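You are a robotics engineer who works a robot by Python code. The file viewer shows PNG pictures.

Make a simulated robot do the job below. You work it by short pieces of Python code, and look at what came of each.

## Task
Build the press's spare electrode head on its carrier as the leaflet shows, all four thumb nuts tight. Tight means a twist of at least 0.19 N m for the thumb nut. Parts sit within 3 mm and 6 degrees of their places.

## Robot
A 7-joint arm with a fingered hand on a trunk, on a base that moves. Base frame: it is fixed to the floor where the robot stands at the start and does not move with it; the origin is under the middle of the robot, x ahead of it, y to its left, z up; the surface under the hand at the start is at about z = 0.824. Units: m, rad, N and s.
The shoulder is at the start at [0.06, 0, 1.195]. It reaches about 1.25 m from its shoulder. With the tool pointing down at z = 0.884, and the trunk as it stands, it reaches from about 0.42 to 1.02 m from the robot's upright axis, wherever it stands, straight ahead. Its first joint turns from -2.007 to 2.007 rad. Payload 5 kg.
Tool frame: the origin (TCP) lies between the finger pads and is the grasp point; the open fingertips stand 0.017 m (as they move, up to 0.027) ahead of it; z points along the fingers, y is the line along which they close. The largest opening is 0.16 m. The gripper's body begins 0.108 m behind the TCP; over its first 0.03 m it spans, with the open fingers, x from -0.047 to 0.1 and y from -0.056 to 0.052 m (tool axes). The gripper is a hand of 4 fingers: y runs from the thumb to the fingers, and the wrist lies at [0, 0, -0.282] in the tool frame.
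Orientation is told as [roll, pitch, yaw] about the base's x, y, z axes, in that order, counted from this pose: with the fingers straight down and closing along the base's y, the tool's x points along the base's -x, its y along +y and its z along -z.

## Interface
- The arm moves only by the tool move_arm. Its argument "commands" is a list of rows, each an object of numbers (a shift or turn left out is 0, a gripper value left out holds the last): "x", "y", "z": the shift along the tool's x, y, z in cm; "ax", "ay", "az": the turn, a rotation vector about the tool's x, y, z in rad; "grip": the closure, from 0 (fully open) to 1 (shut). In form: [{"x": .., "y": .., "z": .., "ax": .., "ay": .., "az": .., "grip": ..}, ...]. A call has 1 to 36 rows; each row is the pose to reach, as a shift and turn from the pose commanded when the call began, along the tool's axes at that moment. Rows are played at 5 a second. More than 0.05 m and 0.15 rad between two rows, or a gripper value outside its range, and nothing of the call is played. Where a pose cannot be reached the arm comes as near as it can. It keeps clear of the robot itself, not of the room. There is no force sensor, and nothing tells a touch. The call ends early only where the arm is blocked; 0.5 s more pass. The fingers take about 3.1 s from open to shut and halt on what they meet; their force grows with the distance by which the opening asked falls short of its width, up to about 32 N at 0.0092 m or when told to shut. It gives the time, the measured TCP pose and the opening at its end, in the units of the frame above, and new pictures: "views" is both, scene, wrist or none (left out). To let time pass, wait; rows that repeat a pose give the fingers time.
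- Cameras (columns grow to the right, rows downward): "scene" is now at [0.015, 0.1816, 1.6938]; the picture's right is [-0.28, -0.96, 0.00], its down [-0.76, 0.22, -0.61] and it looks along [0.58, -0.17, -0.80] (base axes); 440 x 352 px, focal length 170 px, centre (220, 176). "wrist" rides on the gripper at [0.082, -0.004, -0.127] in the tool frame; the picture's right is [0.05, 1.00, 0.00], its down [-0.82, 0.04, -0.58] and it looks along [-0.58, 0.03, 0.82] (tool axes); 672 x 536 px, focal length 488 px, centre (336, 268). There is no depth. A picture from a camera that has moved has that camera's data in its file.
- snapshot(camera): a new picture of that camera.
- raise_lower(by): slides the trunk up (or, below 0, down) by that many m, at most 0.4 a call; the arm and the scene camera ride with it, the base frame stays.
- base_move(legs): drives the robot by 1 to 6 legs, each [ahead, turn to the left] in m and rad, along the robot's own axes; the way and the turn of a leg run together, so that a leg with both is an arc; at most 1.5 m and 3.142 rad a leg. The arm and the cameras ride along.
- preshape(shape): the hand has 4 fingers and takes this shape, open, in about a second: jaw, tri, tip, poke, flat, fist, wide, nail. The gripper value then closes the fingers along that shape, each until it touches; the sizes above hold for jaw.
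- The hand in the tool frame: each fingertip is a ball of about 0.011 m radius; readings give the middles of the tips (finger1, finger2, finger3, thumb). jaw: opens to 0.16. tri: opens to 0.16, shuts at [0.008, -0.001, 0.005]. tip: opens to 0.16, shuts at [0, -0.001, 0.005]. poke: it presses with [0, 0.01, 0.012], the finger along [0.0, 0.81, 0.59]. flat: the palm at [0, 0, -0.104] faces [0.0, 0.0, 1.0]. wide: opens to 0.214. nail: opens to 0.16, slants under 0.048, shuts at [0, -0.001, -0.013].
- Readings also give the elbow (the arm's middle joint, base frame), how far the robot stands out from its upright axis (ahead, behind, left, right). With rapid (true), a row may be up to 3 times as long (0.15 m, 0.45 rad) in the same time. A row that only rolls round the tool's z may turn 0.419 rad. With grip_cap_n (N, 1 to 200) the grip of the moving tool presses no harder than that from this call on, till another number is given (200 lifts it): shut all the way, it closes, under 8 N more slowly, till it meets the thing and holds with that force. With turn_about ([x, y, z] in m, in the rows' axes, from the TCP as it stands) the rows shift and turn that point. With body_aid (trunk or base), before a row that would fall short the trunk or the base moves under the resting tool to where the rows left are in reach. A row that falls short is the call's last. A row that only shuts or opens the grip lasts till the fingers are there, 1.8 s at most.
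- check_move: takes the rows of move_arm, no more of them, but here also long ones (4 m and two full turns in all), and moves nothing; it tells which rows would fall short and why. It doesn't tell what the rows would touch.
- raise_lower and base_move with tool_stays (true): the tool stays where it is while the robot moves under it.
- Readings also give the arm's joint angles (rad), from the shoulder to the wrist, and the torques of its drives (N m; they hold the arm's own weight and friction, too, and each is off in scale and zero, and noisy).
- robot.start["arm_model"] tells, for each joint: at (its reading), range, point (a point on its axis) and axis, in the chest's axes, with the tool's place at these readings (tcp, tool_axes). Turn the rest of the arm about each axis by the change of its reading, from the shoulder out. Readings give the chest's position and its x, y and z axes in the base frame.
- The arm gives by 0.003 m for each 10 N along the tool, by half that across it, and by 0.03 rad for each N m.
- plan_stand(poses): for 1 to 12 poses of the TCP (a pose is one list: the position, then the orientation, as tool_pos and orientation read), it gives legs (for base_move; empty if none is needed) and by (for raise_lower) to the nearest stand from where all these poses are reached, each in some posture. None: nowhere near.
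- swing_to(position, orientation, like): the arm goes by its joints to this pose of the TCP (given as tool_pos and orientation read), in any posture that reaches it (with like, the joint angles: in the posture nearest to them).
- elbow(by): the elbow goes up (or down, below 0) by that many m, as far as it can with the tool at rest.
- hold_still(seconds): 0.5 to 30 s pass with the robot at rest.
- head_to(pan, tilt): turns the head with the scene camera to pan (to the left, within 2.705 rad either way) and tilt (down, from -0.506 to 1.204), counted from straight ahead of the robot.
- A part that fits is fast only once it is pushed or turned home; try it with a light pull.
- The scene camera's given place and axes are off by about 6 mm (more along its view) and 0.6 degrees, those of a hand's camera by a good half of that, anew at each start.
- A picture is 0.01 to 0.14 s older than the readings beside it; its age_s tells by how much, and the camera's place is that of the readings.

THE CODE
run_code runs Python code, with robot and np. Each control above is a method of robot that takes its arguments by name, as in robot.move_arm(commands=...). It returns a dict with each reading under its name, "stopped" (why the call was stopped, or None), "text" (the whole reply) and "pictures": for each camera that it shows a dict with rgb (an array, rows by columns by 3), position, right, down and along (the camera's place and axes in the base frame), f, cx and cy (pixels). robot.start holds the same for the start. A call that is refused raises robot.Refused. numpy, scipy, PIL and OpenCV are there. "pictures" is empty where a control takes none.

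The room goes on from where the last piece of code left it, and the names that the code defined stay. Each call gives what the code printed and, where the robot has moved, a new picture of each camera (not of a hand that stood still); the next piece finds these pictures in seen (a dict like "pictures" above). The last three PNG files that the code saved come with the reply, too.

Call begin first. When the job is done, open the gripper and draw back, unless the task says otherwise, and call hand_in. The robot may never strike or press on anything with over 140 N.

Request:
begin()

```text
The code runs in /workdir/runs/start0.
t: 0.0
tool_pos: [0.627, -0.2243, 1.1622]
orientation: [0.001, 0.0, 0.0]
finger_gap: 0.1601
shape: jaw
fingertips: [[0.0302, 0.0907, 0.0067], [0.001, 0.0895, 0.0075], [-0.0298, 0.0901, 0.0071], [0.0, -0.0931, 0.004]]
joint angles: [0.66, 0.335, 0.344, 1.817, -0.131, 1.012, -1.834]
joint torques: [-0.45, -32.72, 2.67, -12.71, -0.32, 0.11, -0.26]
elbow: [0.2321, -0.1127, 1.6517]
trunk travel left (down, up): [-0.55, 0.44]
robot x, y, heading: [-0.0009, 0.0019, 0.0]
stands out: [0.687, 0.31, 0.35, 0.35]
chest position: [0.0006, -0.0006, 1.1949]
chest axes: [[1.0, 0.0, -0.0001], [0.0, 1.0, 0.0], [0.0001, 0.0, 1.0]]
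head pan, tilt: [-0.279, 0.92]
at 0 s; pictures: scene, wrist
```

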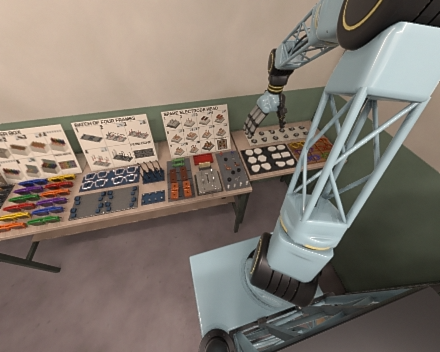

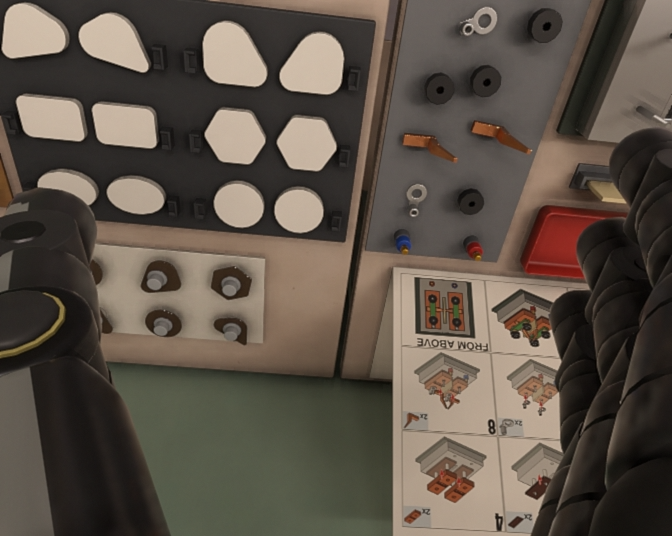

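```python
import numpy as np, cv2
from PIL import Image
s=robot.start
for k,v in s.items():
    if k not in('pictures','text'): print(k,v)
for c,p in s['pictures'].items():
    print(c,{k:v for k,v in p.items() if k!='rgb'})
im=Image.fromarray(s['pictures']['scene']['rgb']); im.resize((1760,1408),Image.LANCZOS).save('a.png')
```

```text
stopped None
t 0.0
tool_pos [0.627, -0.2243, 1.1622]
orientation [0.001, 0.0, 0.0]
finger_gap 0.1601
shape jaw
fingertips [[0.0302, 0.0907, 0.0067], [0.001, 0.0895, 0.0075], [-0.0298, 0.0901, 0.0071], [0.0, -0.0931, 0.004]]
joint angles [0.66, 0.335, 0.344, 1.817, -0.131, 1.012, -1.834]
joint torques [-0.45, -32.72, 2.67, -12.71, -0.32, 0.11, -0.26]
elbow [0.2321, -0.1127, 1.6517]
trunk travel left (down, up) [-0.55, 0.44]
robot x, y, heading [-0.0009, 0.0019, 0.0]
stands out [0.687, 0.31, 0.35, 0.35]
chest position [0.0006, -0.0006, 1.1949]
chest axes [[1.0, 0.0, -0.0001], [0.0, 1.0, 0.0], [0.0001, 0.0, 1.0]]
head pan, tilt [-0.279, 0.92]
arm_model {'at': [0.65956, 0.33528, 0.3447, 1.81689, -0.13055, 1.01159, -1.83417], 'range': [[-1.95477, 1.95477], [-0.31416, 2.70526], [-2.56563, 2.56563], [0.03491, 2.56563], [-2.86234, 2.86234], [-2.00713, 2.00713], [-3.00197, 3.00197]], 'point': [[0.0599, 0.0, -0.0999], [0.0599, 0.0, 0.0001], [0.0988, -0.0302, 0.1415], [0.229, -0.1126, 0.4581], [0.3701, -0.1564, 0.4162], [0.6267, -0.2254, 0.2501], [0.6267, -0.2254, 0.1801]], 'axis': [[0.0001, 0.0, -1.0], [0.6128, 0.7903, 0.0], [0.2599, -0.2016, 0.9444], [0.3246, 0.9393, 0.1112], [0.8187, -0.2202, -0.5303], [0.2601, 0.9656, 0.0007], [0.0004, 0.0007, -1.0]], 'slides': [False, False, False, False, False, False, False], 'tcp': [0.6268, -0.2252, -0.0317], 'tool_axes': [[-1.0, -0.0002, -0.0004], [-0.0002, 1.0, 0.0007], [0.0004, 0.0007, -1.0]]}
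scene {'position': array([0.015 , 0.1816, 1.6938]), 'right': array([-0.2753, -0.9614,  0.    ]), 'down': array([-0.7649,  0.219 , -0.6058]), 'along': array([ 0.5824, -0.1668, -0.7956]), 'f': 170.5, 'cx': 220.0, 'cy': 176.0, 'age_s': 0.077}
wrist {'position': array([ 0.5449, -0.2275,  1.2909]), 'right': array([-0.0516,  0.9987,  0.0015]), 'down': array([0.8145, 0.0412, 0.5787]), 'along': array([ 0.5778,  0.0311, -0.8155]), 'f': 488.2, 'cx': 336.0, 'cy': 268.0, 'age_s': 0.083}
at 0 s; pictures: a.png
```

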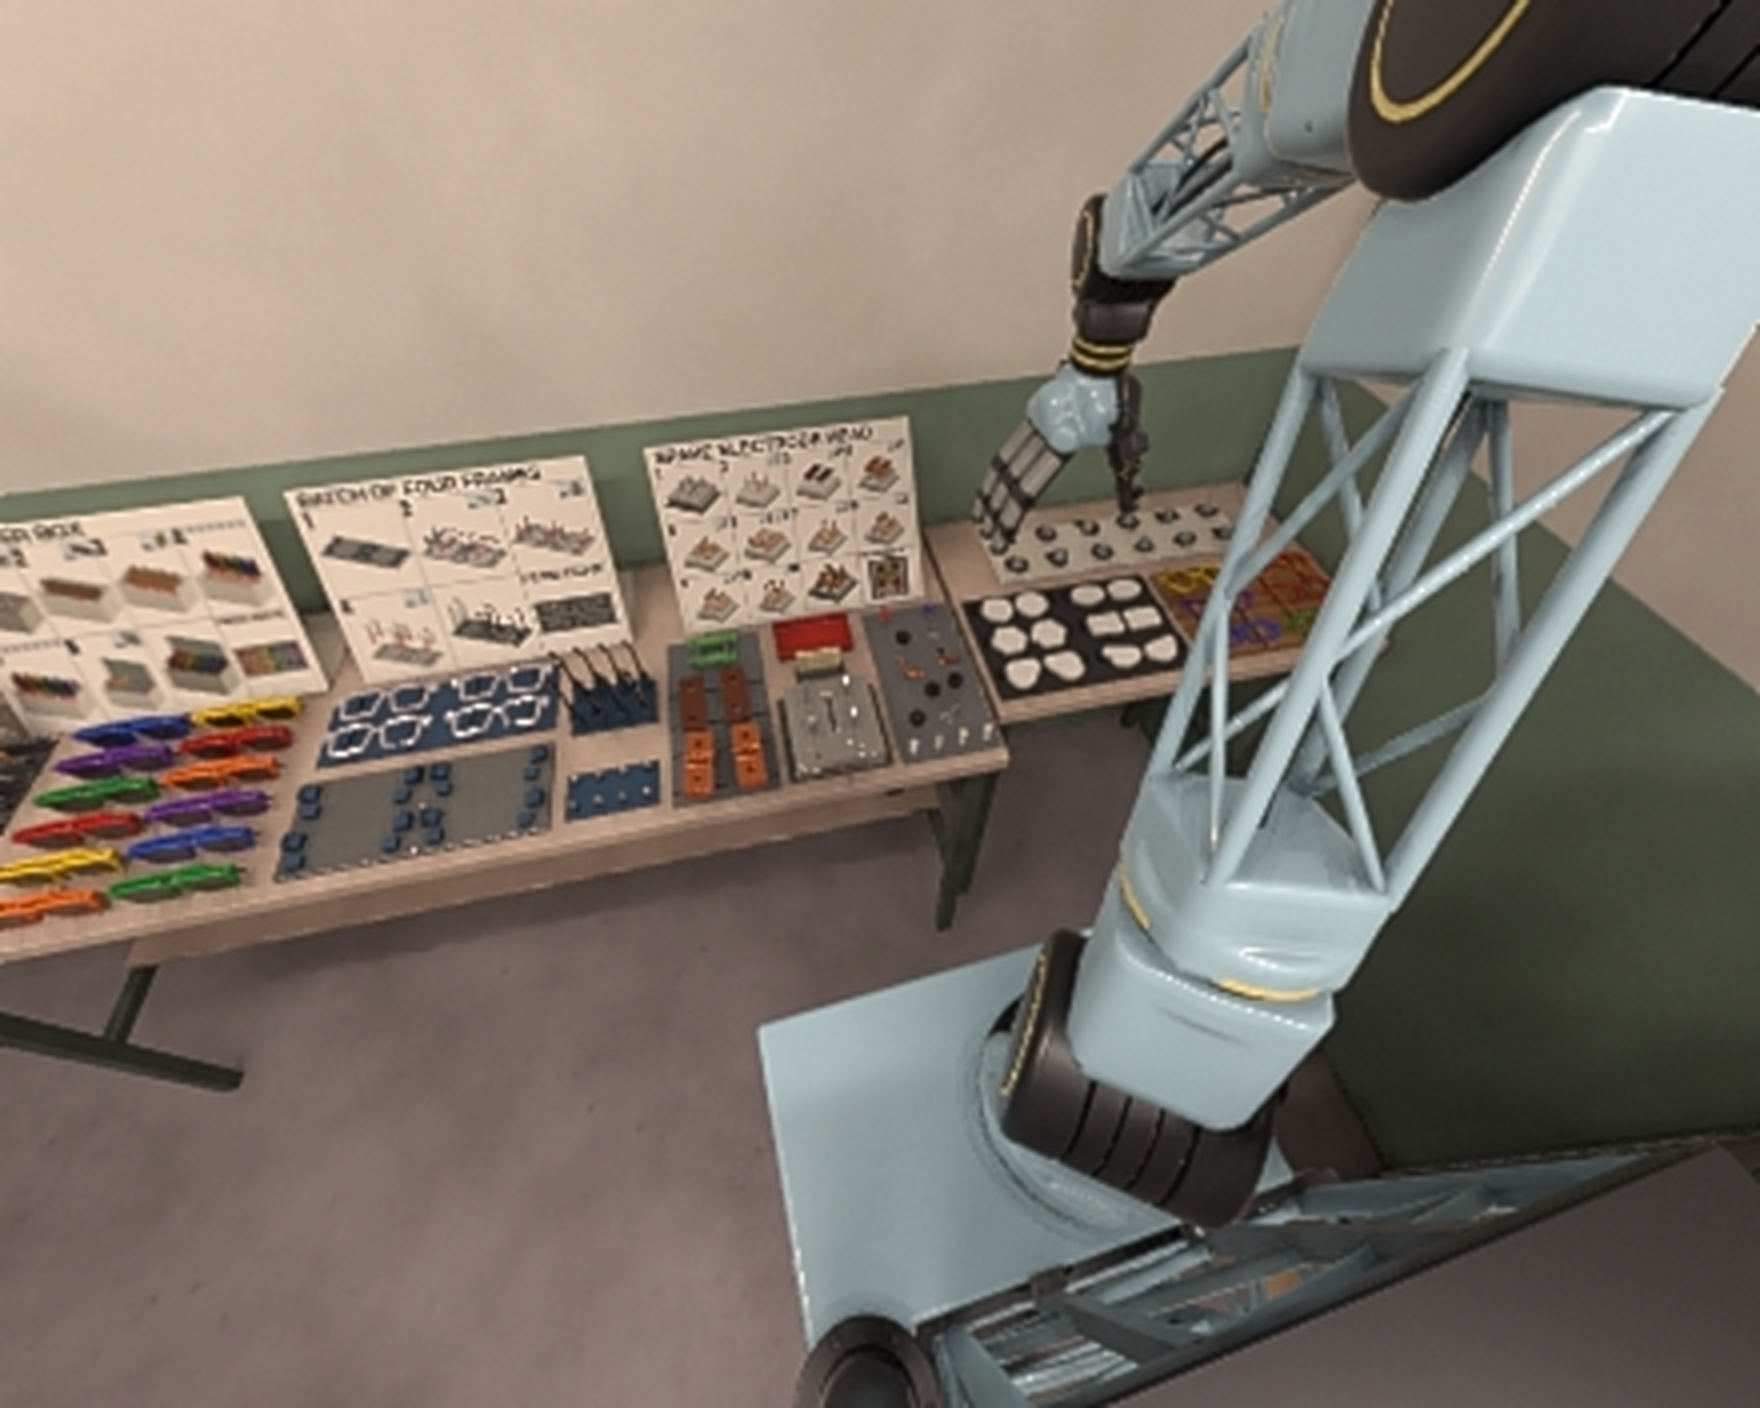

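```python
from scipy.spatial.transform import Rotation as Rot
import time
R0=np.diag([-1.,1,-1])
def ori2R(o): return Rot.from_euler('xyz',o).as_matrix()@R0
def R2ori(R): return Rot.from_matrix(R@R0.T).as_euler('xyz')
def ray(p,u,v):
    d=p['along']+p['right']*(u-p['cx'])/p['f']+p['down']*(v-p['cy'])/p['f']
    return d/np.linalg.norm(d)
def onz(p,u,v,z):
    d=ray(p,u,v); o=p['position']; return o+d*(z-o[2])/d[2]
def proj(p,X):
    d=np.asarray(X)-p['position']; a=d@p['along']
    return np.stack([p['cx']+p['f']*(d@p['right'])/a,p['cy']+p['f']*(d@p['down'])/a],-1)
S=s['pictures']['scene'];W=s['pictures']['wrist']
for n,(u,v) in dict(leafBL=(682,635),leafBR=(925,600),carrier=(835,720),matR_near=(950,755),matL=(720,720),edge=(1005,760)).items():
    print(n,onz(S,u/4,v/4,0.824))
for n,(u,v) in dict(leafBR=(394,267),blue=(403,240),nut=(470,201),red=(560,240)).items():
    print(n,onz(W,u,v,0.824))
print([m for m in dir(robot) if not m.startswith('_')])
```

```text
leafBL [0.89120072 0.28839491 0.824     ]
leafBR [ 0.85716403 -0.14448087  0.824     ]
carrier [0.64077827 0.07609707 0.824     ]
matR_near [ 0.52902201 -0.07606112  0.824     ]
matL [0.69063855 0.25021865 0.824     ]
edge [ 0.49770744 -0.15283074  0.824     ]
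leafBR [ 0.87084157 -0.14191771  0.824     ]
blue [ 0.83324638 -0.13626578  0.824     ]
nut [ 0.78075193 -0.07113741  0.824     ]
red [0.82427394 0.04061931 0.824     ]
['Refused', 'start']
at 0 s; pictures: none, as the robot has not moved
```

```python
ST={'last':s}
def upd(r):
    ST['last']=r; return r
def cur():
    r=ST['last']; return np.array(r['tool_pos']),ori2R(r['orientation'])
CMD={'p':np.array(s['tool_pos']),'R':ori2R([0,0,0])}
def sync():
    CMD['p'],CMD['R']=cur()
def rows_for(wps,step=0.04,astep=0.13):
    p0,Rr0=CMD['p'],CMD['R']; rows=[]; pa,Ra=p0,Rr0
    for w in wps:
        pb,Rb=np.array(w[0],float),w[1]; g=w[2] if len(w)>2 else None
        rv=Rot.from_matrix(Ra.T@Rb).as_rotvec()
        n=int(max(1,np.ceil(np.linalg.norm(pb-pa)/step-1e-6),np.ceil(np.linalg.norm(rv)/astep-1e-6)))
        for i in range(1,n+1):
            p=pa+(pb-pa)*i/n; R=Ra@Rot.from_rotvec(rv*i/n).as_matrix()
            rows.append((p,R,g))
        pa,Ra=pb,Rb
    return rows
def play(rows,views=None,**kw):
    r=None
    while rows:
        ch,rows=rows[:36],rows[36:]
        p0,Rr0=CMD['p'],CMD['R']; cm=[]
        for p,R,g in ch:
            d=Rr0.T@(p-p0)*100; a=Rot.from_matrix(Rr0.T@R).as_rotvec()
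            c=dict(x=float(d[0]),y=float(d[1]),z=float(d[2]),ax=float(a[0]),ay=float(a[1]),az=float(a[2]))
            if g is not None: c['grip']=float(g)
            cm.append(c)
        k=dict(kw)
        if views and not rows: k['views']=views
        r=upd(robot.move_arm(commands=cm,**k))
        CMD['p'],CMD['R']=ch[-1][0].copy(),ch[-1][1].copy()
        if r['stopped'] or 'short' in r['text']:
            print('STOPPED',r['text']); sync(); return r
    return r
def go(p,R=None,g=None,step=0.04,astep=0.13,views=None,**kw):
    if R is None: R=CMD['R']
    return play(rows_for([(p,R,g)],step,astep),views,**kw)
def st(r=None):
    r=r or ST['last']; print('t',r['t'],'pos',r['tool_pos'],'ori',r['orientation'],'gap',r['finger_gap'],'q',r['joint angles'],'cmd',CMD['p'].round(4))
def snap(c='wrist'):
    r=robot.snapshot(camera=c); return r['pictures'][c]
def show(p,name='a.png',box=None,k=2,rot=False):
    im=Image.fromarray(p['rgb'])
    if box: im=im.crop(box)
    im=im.resize((int(im.width*k),int(im.height*k)),Image.BICUBIC)
    if rot: im=im.rotate(180)
    im.save(name)
r=go([0.66,0.07,1.16],ori2R([0,-0.35,0]),views='wrist'); st(); print(r['text'])
show(r['pictures']['wrist'],rot=True,k=2.5)
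```

```text
t 2.1 pos [0.6588, 0.0695, 1.1596] ori [0.001, -0.346, -0.001] gap 0.1601 q [0.267, 0.175, 0.447, 2.089, -0.244, 0.564, -1.225] cmd [0.66 0.07 1.16]
t: 2.1
tool_pos: [0.6588, 0.0695, 1.1596]
orientation: [0.001, -0.346, -0.001]
finger_gap: 0.1601
shape: jaw
fingertips: [[0.03, 0.0898, 0.0059], [-0.0005, 0.0899, 0.0058], [-0.0296, 0.0898, 0.0061], [0.0, -0.0931, 0.004]]
joint angles: [0.267, 0.175, 0.447, 2.089, -0.244, 0.564, -1.225]
joint torques: [-1.0, -24.74, 2.01, -12.96, -0.53, -0.74, -0.09]
elbow: [0.1851, -0.0137, 1.6808]
joints allow a turn about the tool's z of: [4.538, -2.618]
trunk travel left (down, up): [-0.55, 0.44]
robot x, y, heading: [-0.0009, 0.0019, 0.0]
stands out: [0.703, 0.31, 0.35, 0.35]
chest position: [0.0005, -0.0007, 1.1949]
chest axes: [[1.0, -0.0001, 0.0], [0.0001, 1.0, 0.0001], [0.0, -0.0001, 1.0]]
head pan, tilt: [-0.279, 0.92]
at 2 s; pictures: scene, wrist, a.png
```

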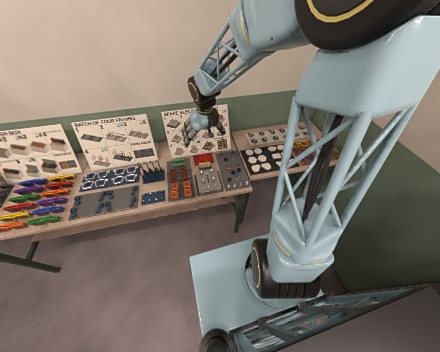

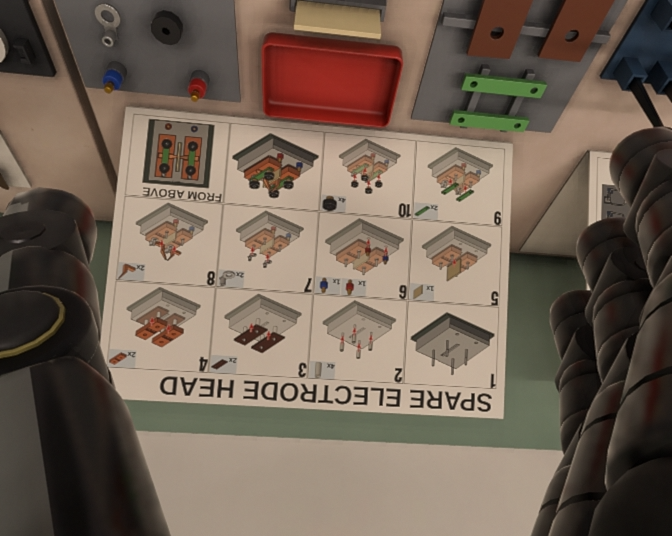

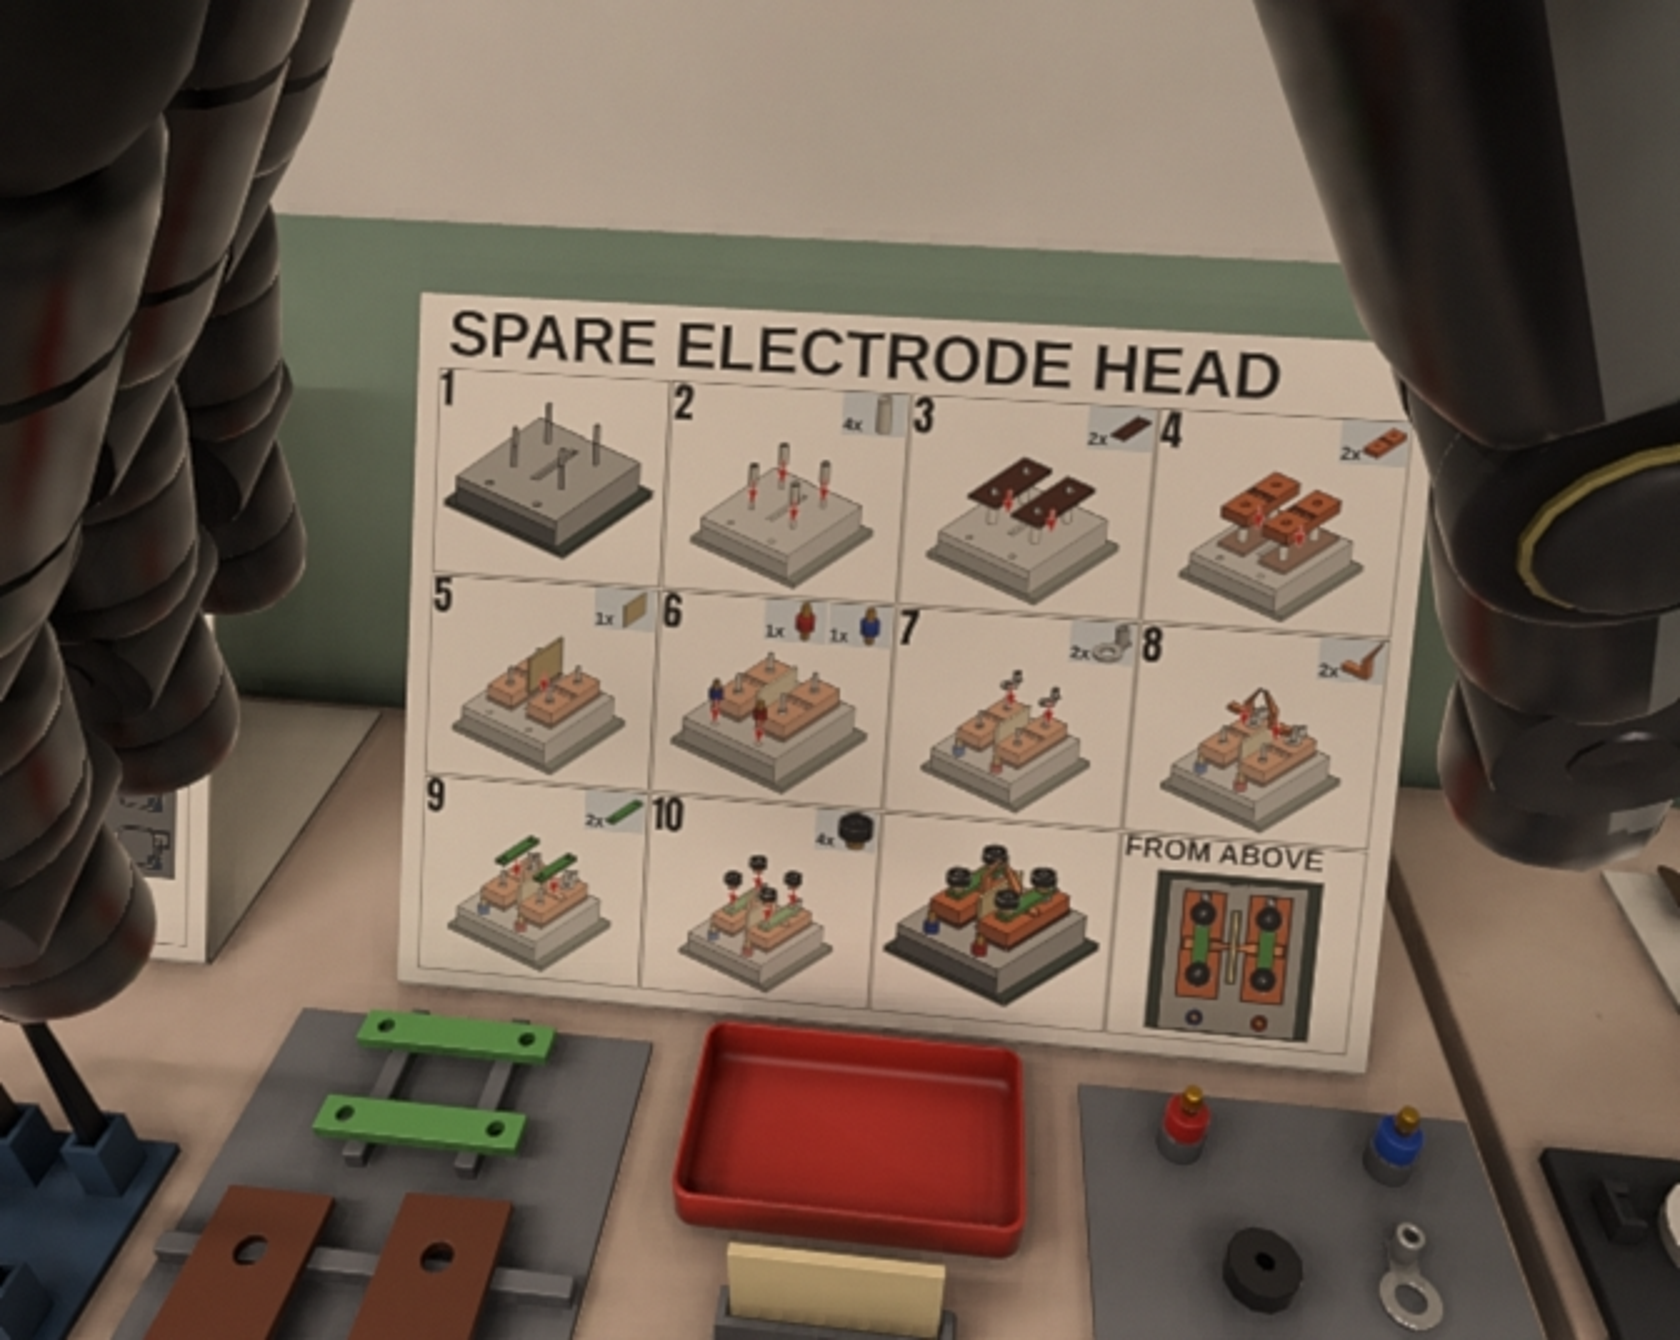

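```python
def tri(obs):
    A=np.zeros((3,3));b=np.zeros(3)
    for p,u,v in obs:
        d=ray(p,u,v);M=np.eye(3)-np.outer(d,d);A+=M;b+=M@p['position']
    X=np.linalg.solve(A,b)
    return X,[ (proj(p,X)-[u,v]).round(1).tolist() for p,u,v in obs]
W1=r['pictures']['wrist']
print(tri([(W1,504,418),(S,644/4,448/4)]))
print(tri([(W1,512,144),(S,682/4,635/4)]))
print(tri([(W1,126,107),(W,394,267)]))
print(onz(W1,512,144,0.824),onz(W1,126,107,0.824))
```

```text
(array([1.05121762, 0.27173025, 1.08312795]), [[-0.2, 0.4], [-0.0, 0.1]])
(array([0.9261792 , 0.29266206, 0.78929965]), [[0.0, -0.0], [-0.0, -0.0]])
(array([ 0.87001351, -0.1422718 ,  0.82736891]), [[-0.3, -1.3], [0.1, 1.1]])
[0.89711097 0.27595321 0.824     ] [ 0.87424542 -0.14418126  0.824     ]
at 2 s; pictures: none, as the robot has not moved
```

```python
CAMT=np.array([0.082,-0.004,-0.127])
def camgo(target,dist,R,**k):
    al=R@np.array([-0.578,0.031,0.8155]); c=np.array(target)-al*dist
    return go(c-R@CAMT,R,views='wrist',**k)
LP=[]
Rl=ori2R([0,-0.35,0])
for tgt in [(0.985,0.17,1.0),(0.985,-0.03,1.0),(0.925,-0.04,0.905),(0.925,0.17,0.905)]:
    r=camgo(tgt,0.235,Rl); st(); LP.append(snap())
show(LP[0],'a.png',box=(80,60,600,500),k=3,rot=True);show(LP[1],'b.png',box=(80,60,600,500),k=3,rot=True);show(LP[2],'c.png',box=(80,60,600,500),k=3,rot=True)
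```

```text
t 4.2 pos [0.9088, 0.1662, 1.0423] ori [-0.002, -0.344, 0.001] gap 0.1601 q [-0.016, 0.763, 0.319, 1.435, -0.475, 0.679, -1.03] cmd [0.9123 0.1667 1.0423]
t 5.7 pos [0.9112, -0.0346, 1.0428] ori [0.004, -0.349, 0.002] gap 0.1601 q [0.304, 0.747, 0.396, 1.489, -0.421, 0.628, -1.323] cmd [ 0.9123 -0.0333  1.0423]
t 6.8 pos [0.85, -0.0452, 0.9479] ori [0.0, -0.352, 0.002] gap 0.1601 q [0.286, 0.754, 0.307, 1.714, -0.483, 0.384, -1.246] cmd [ 0.8523 -0.0433  0.9473]
t 8.5 pos [0.8511, 0.1664, 0.9467] ori [-0.002, -0.349, 0.0] gap 0.1601 q [-0.108, 0.77, 0.18, 1.651, -0.496, 0.431, -0.932] cmd [0.8523 0.1667 0.9473]
at 8 s; pictures: scene, wrist, a.png, b.png, c.png
```

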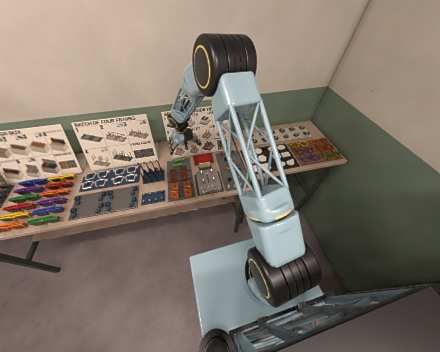

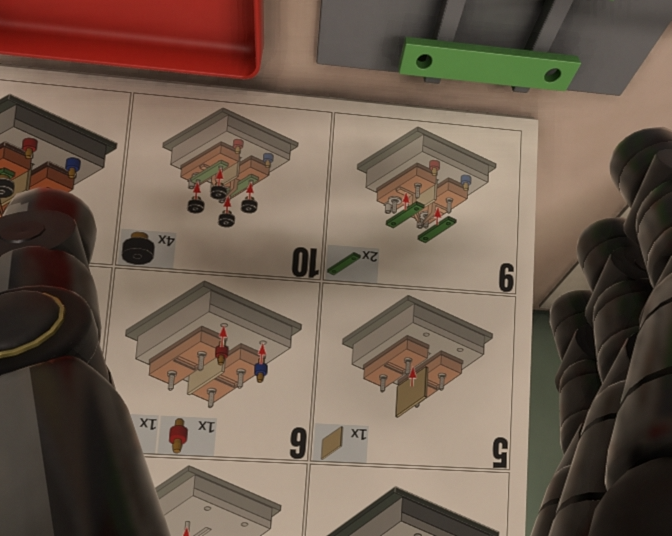

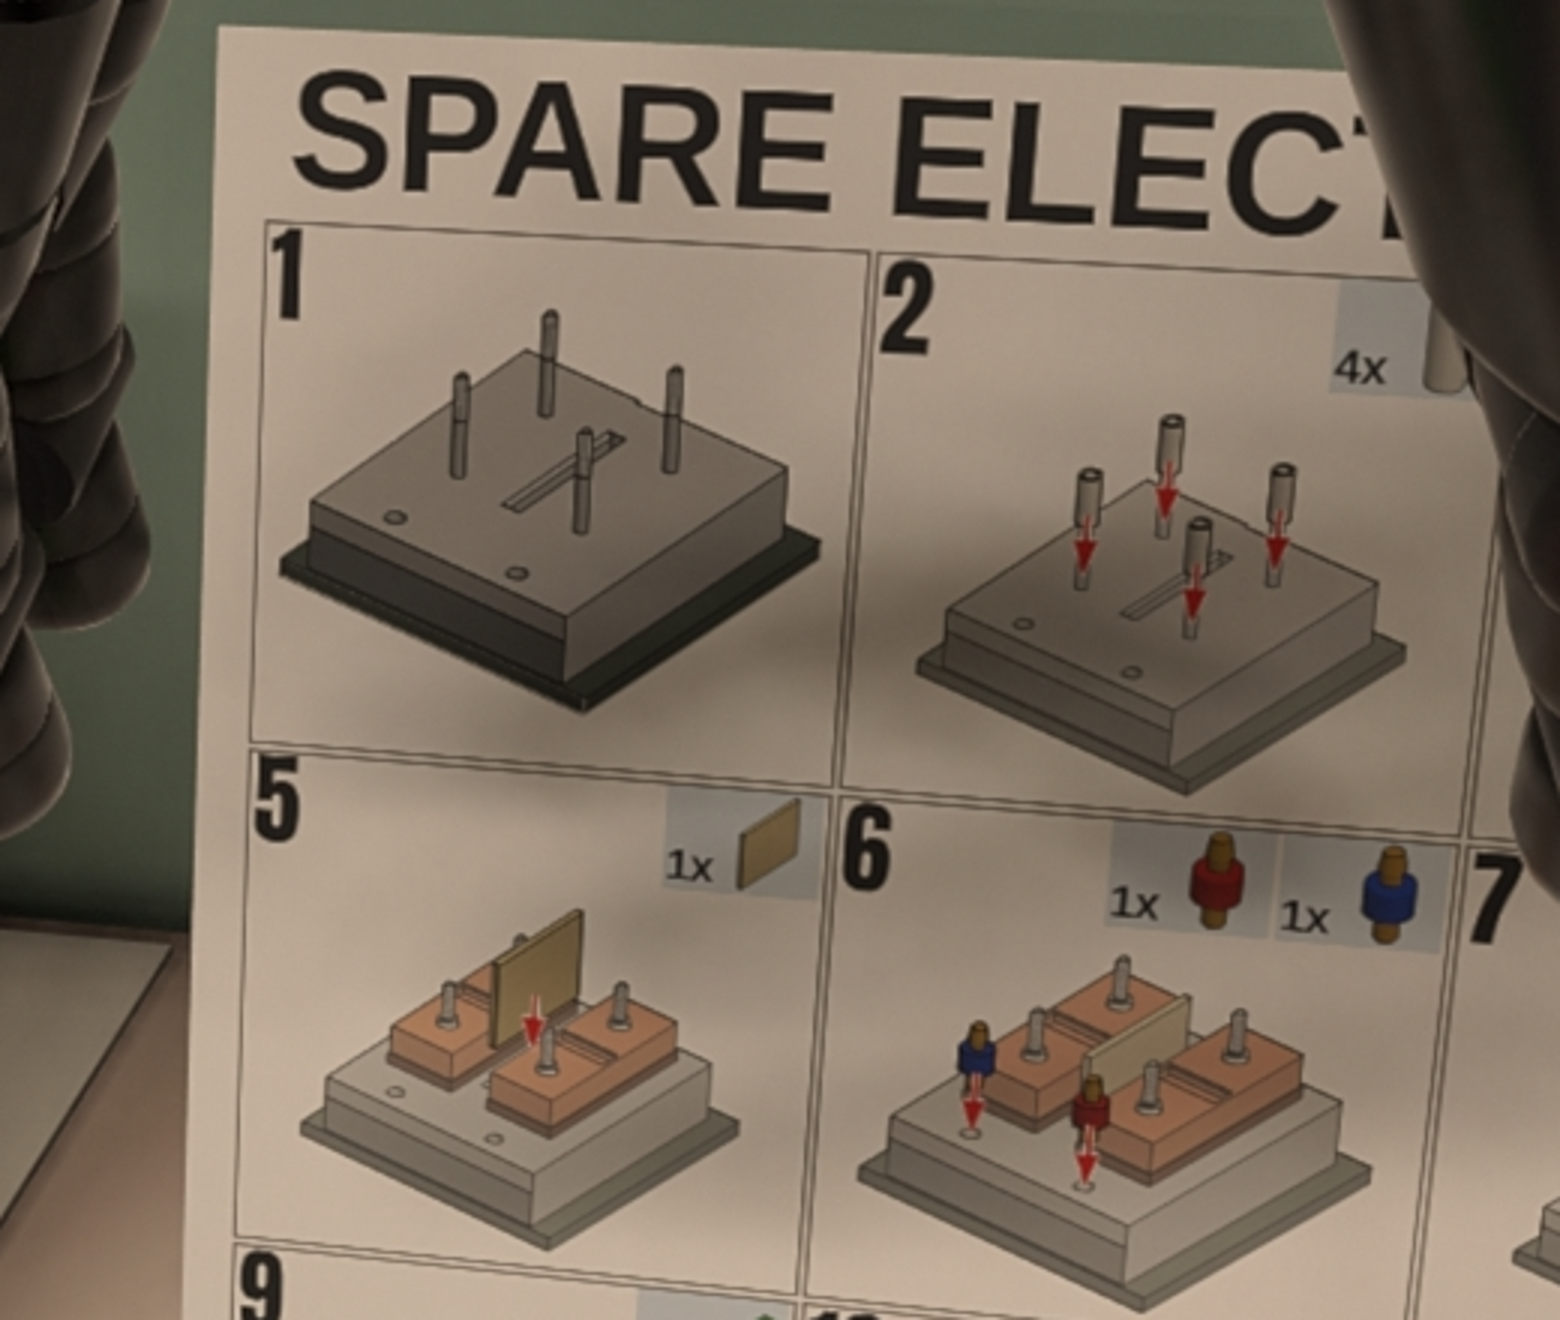

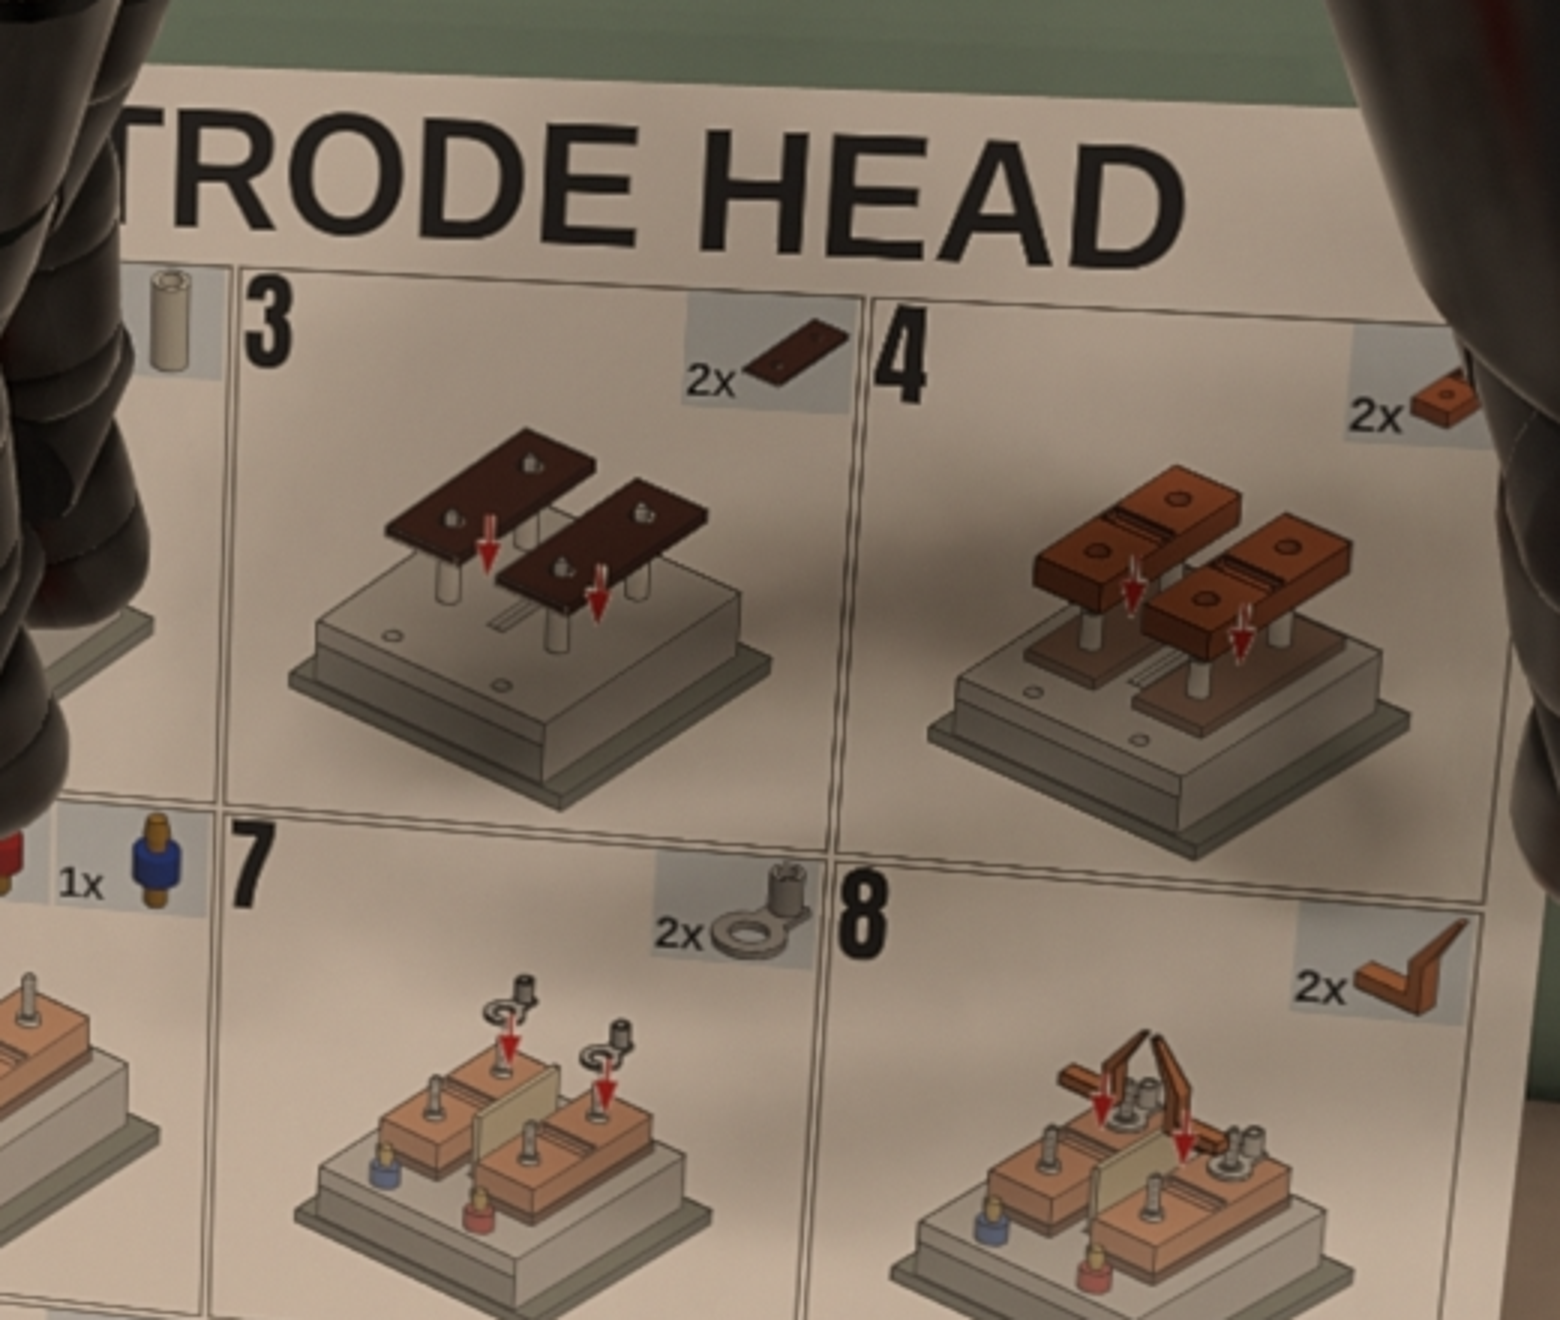

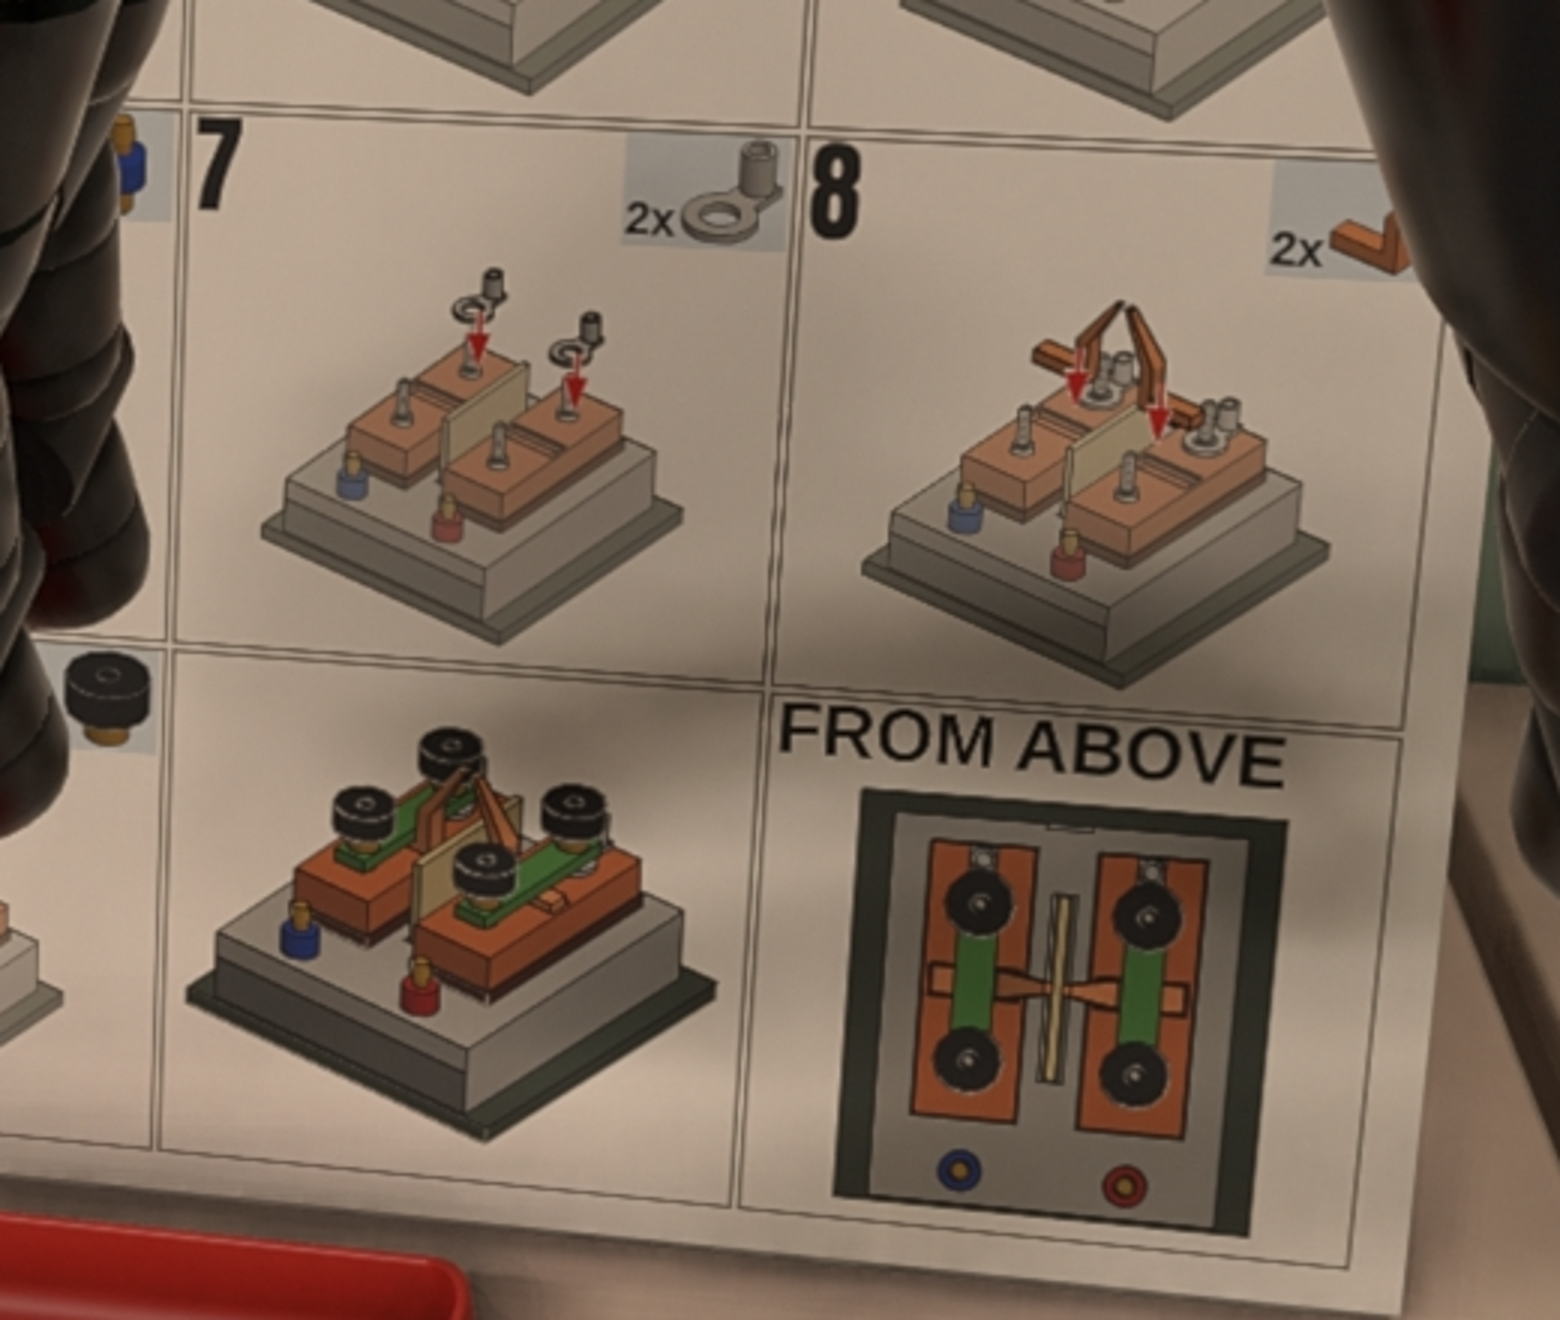

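```python
show(LP[3],'d.png',box=(100,80,540,440),k=3.5,rot=True)
go([0.72,0.1,1.08],ori2R([0,0,0]))
Rd=ori2R([0,0.55,0])
OV=[]
for tgt in [(0.66,0.23,0.83),(0.66,0.08,0.83),(0.66,-0.07,0.83)]:
    r=camgo(tgt,0.40,Rd); st(); robot.hold_still(seconds=0.5); OV.append(snap())
show(OV[0],'a.png',k=2.5,rot=True);show(OV[2],'b.png',k=2.5,rot=True)
```

```text
t 11.4 pos [0.6374, 0.2219, 1.0791] ori [0.001, 0.546, 0.004] gap 0.1601 q [0.003, 0.747, 0.468, 1.482, -0.094, 1.48, -1.11] cmd [0.6369 0.2216 1.0778]
t 13.2 pos [0.6367, 0.0702, 1.0796] ori [0.008, 0.544, 0.006] gap 0.1601 q [0.197, 0.682, 0.424, 1.583, -0.15, 1.466, -1.304] cmd [0.6369 0.0716 1.0778]
t 14.9 pos [0.6364, -0.0801, 1.0817] ori [0.005, 0.545, 0.005] gap 0.1601 q [0.363, 0.672, 0.367, 1.58, -0.225, 1.484, -1.499] cmd [ 0.6369 -0.0784  1.0778]
at 15 s; pictures: scene, wrist, d.png, a.png, b.png
```

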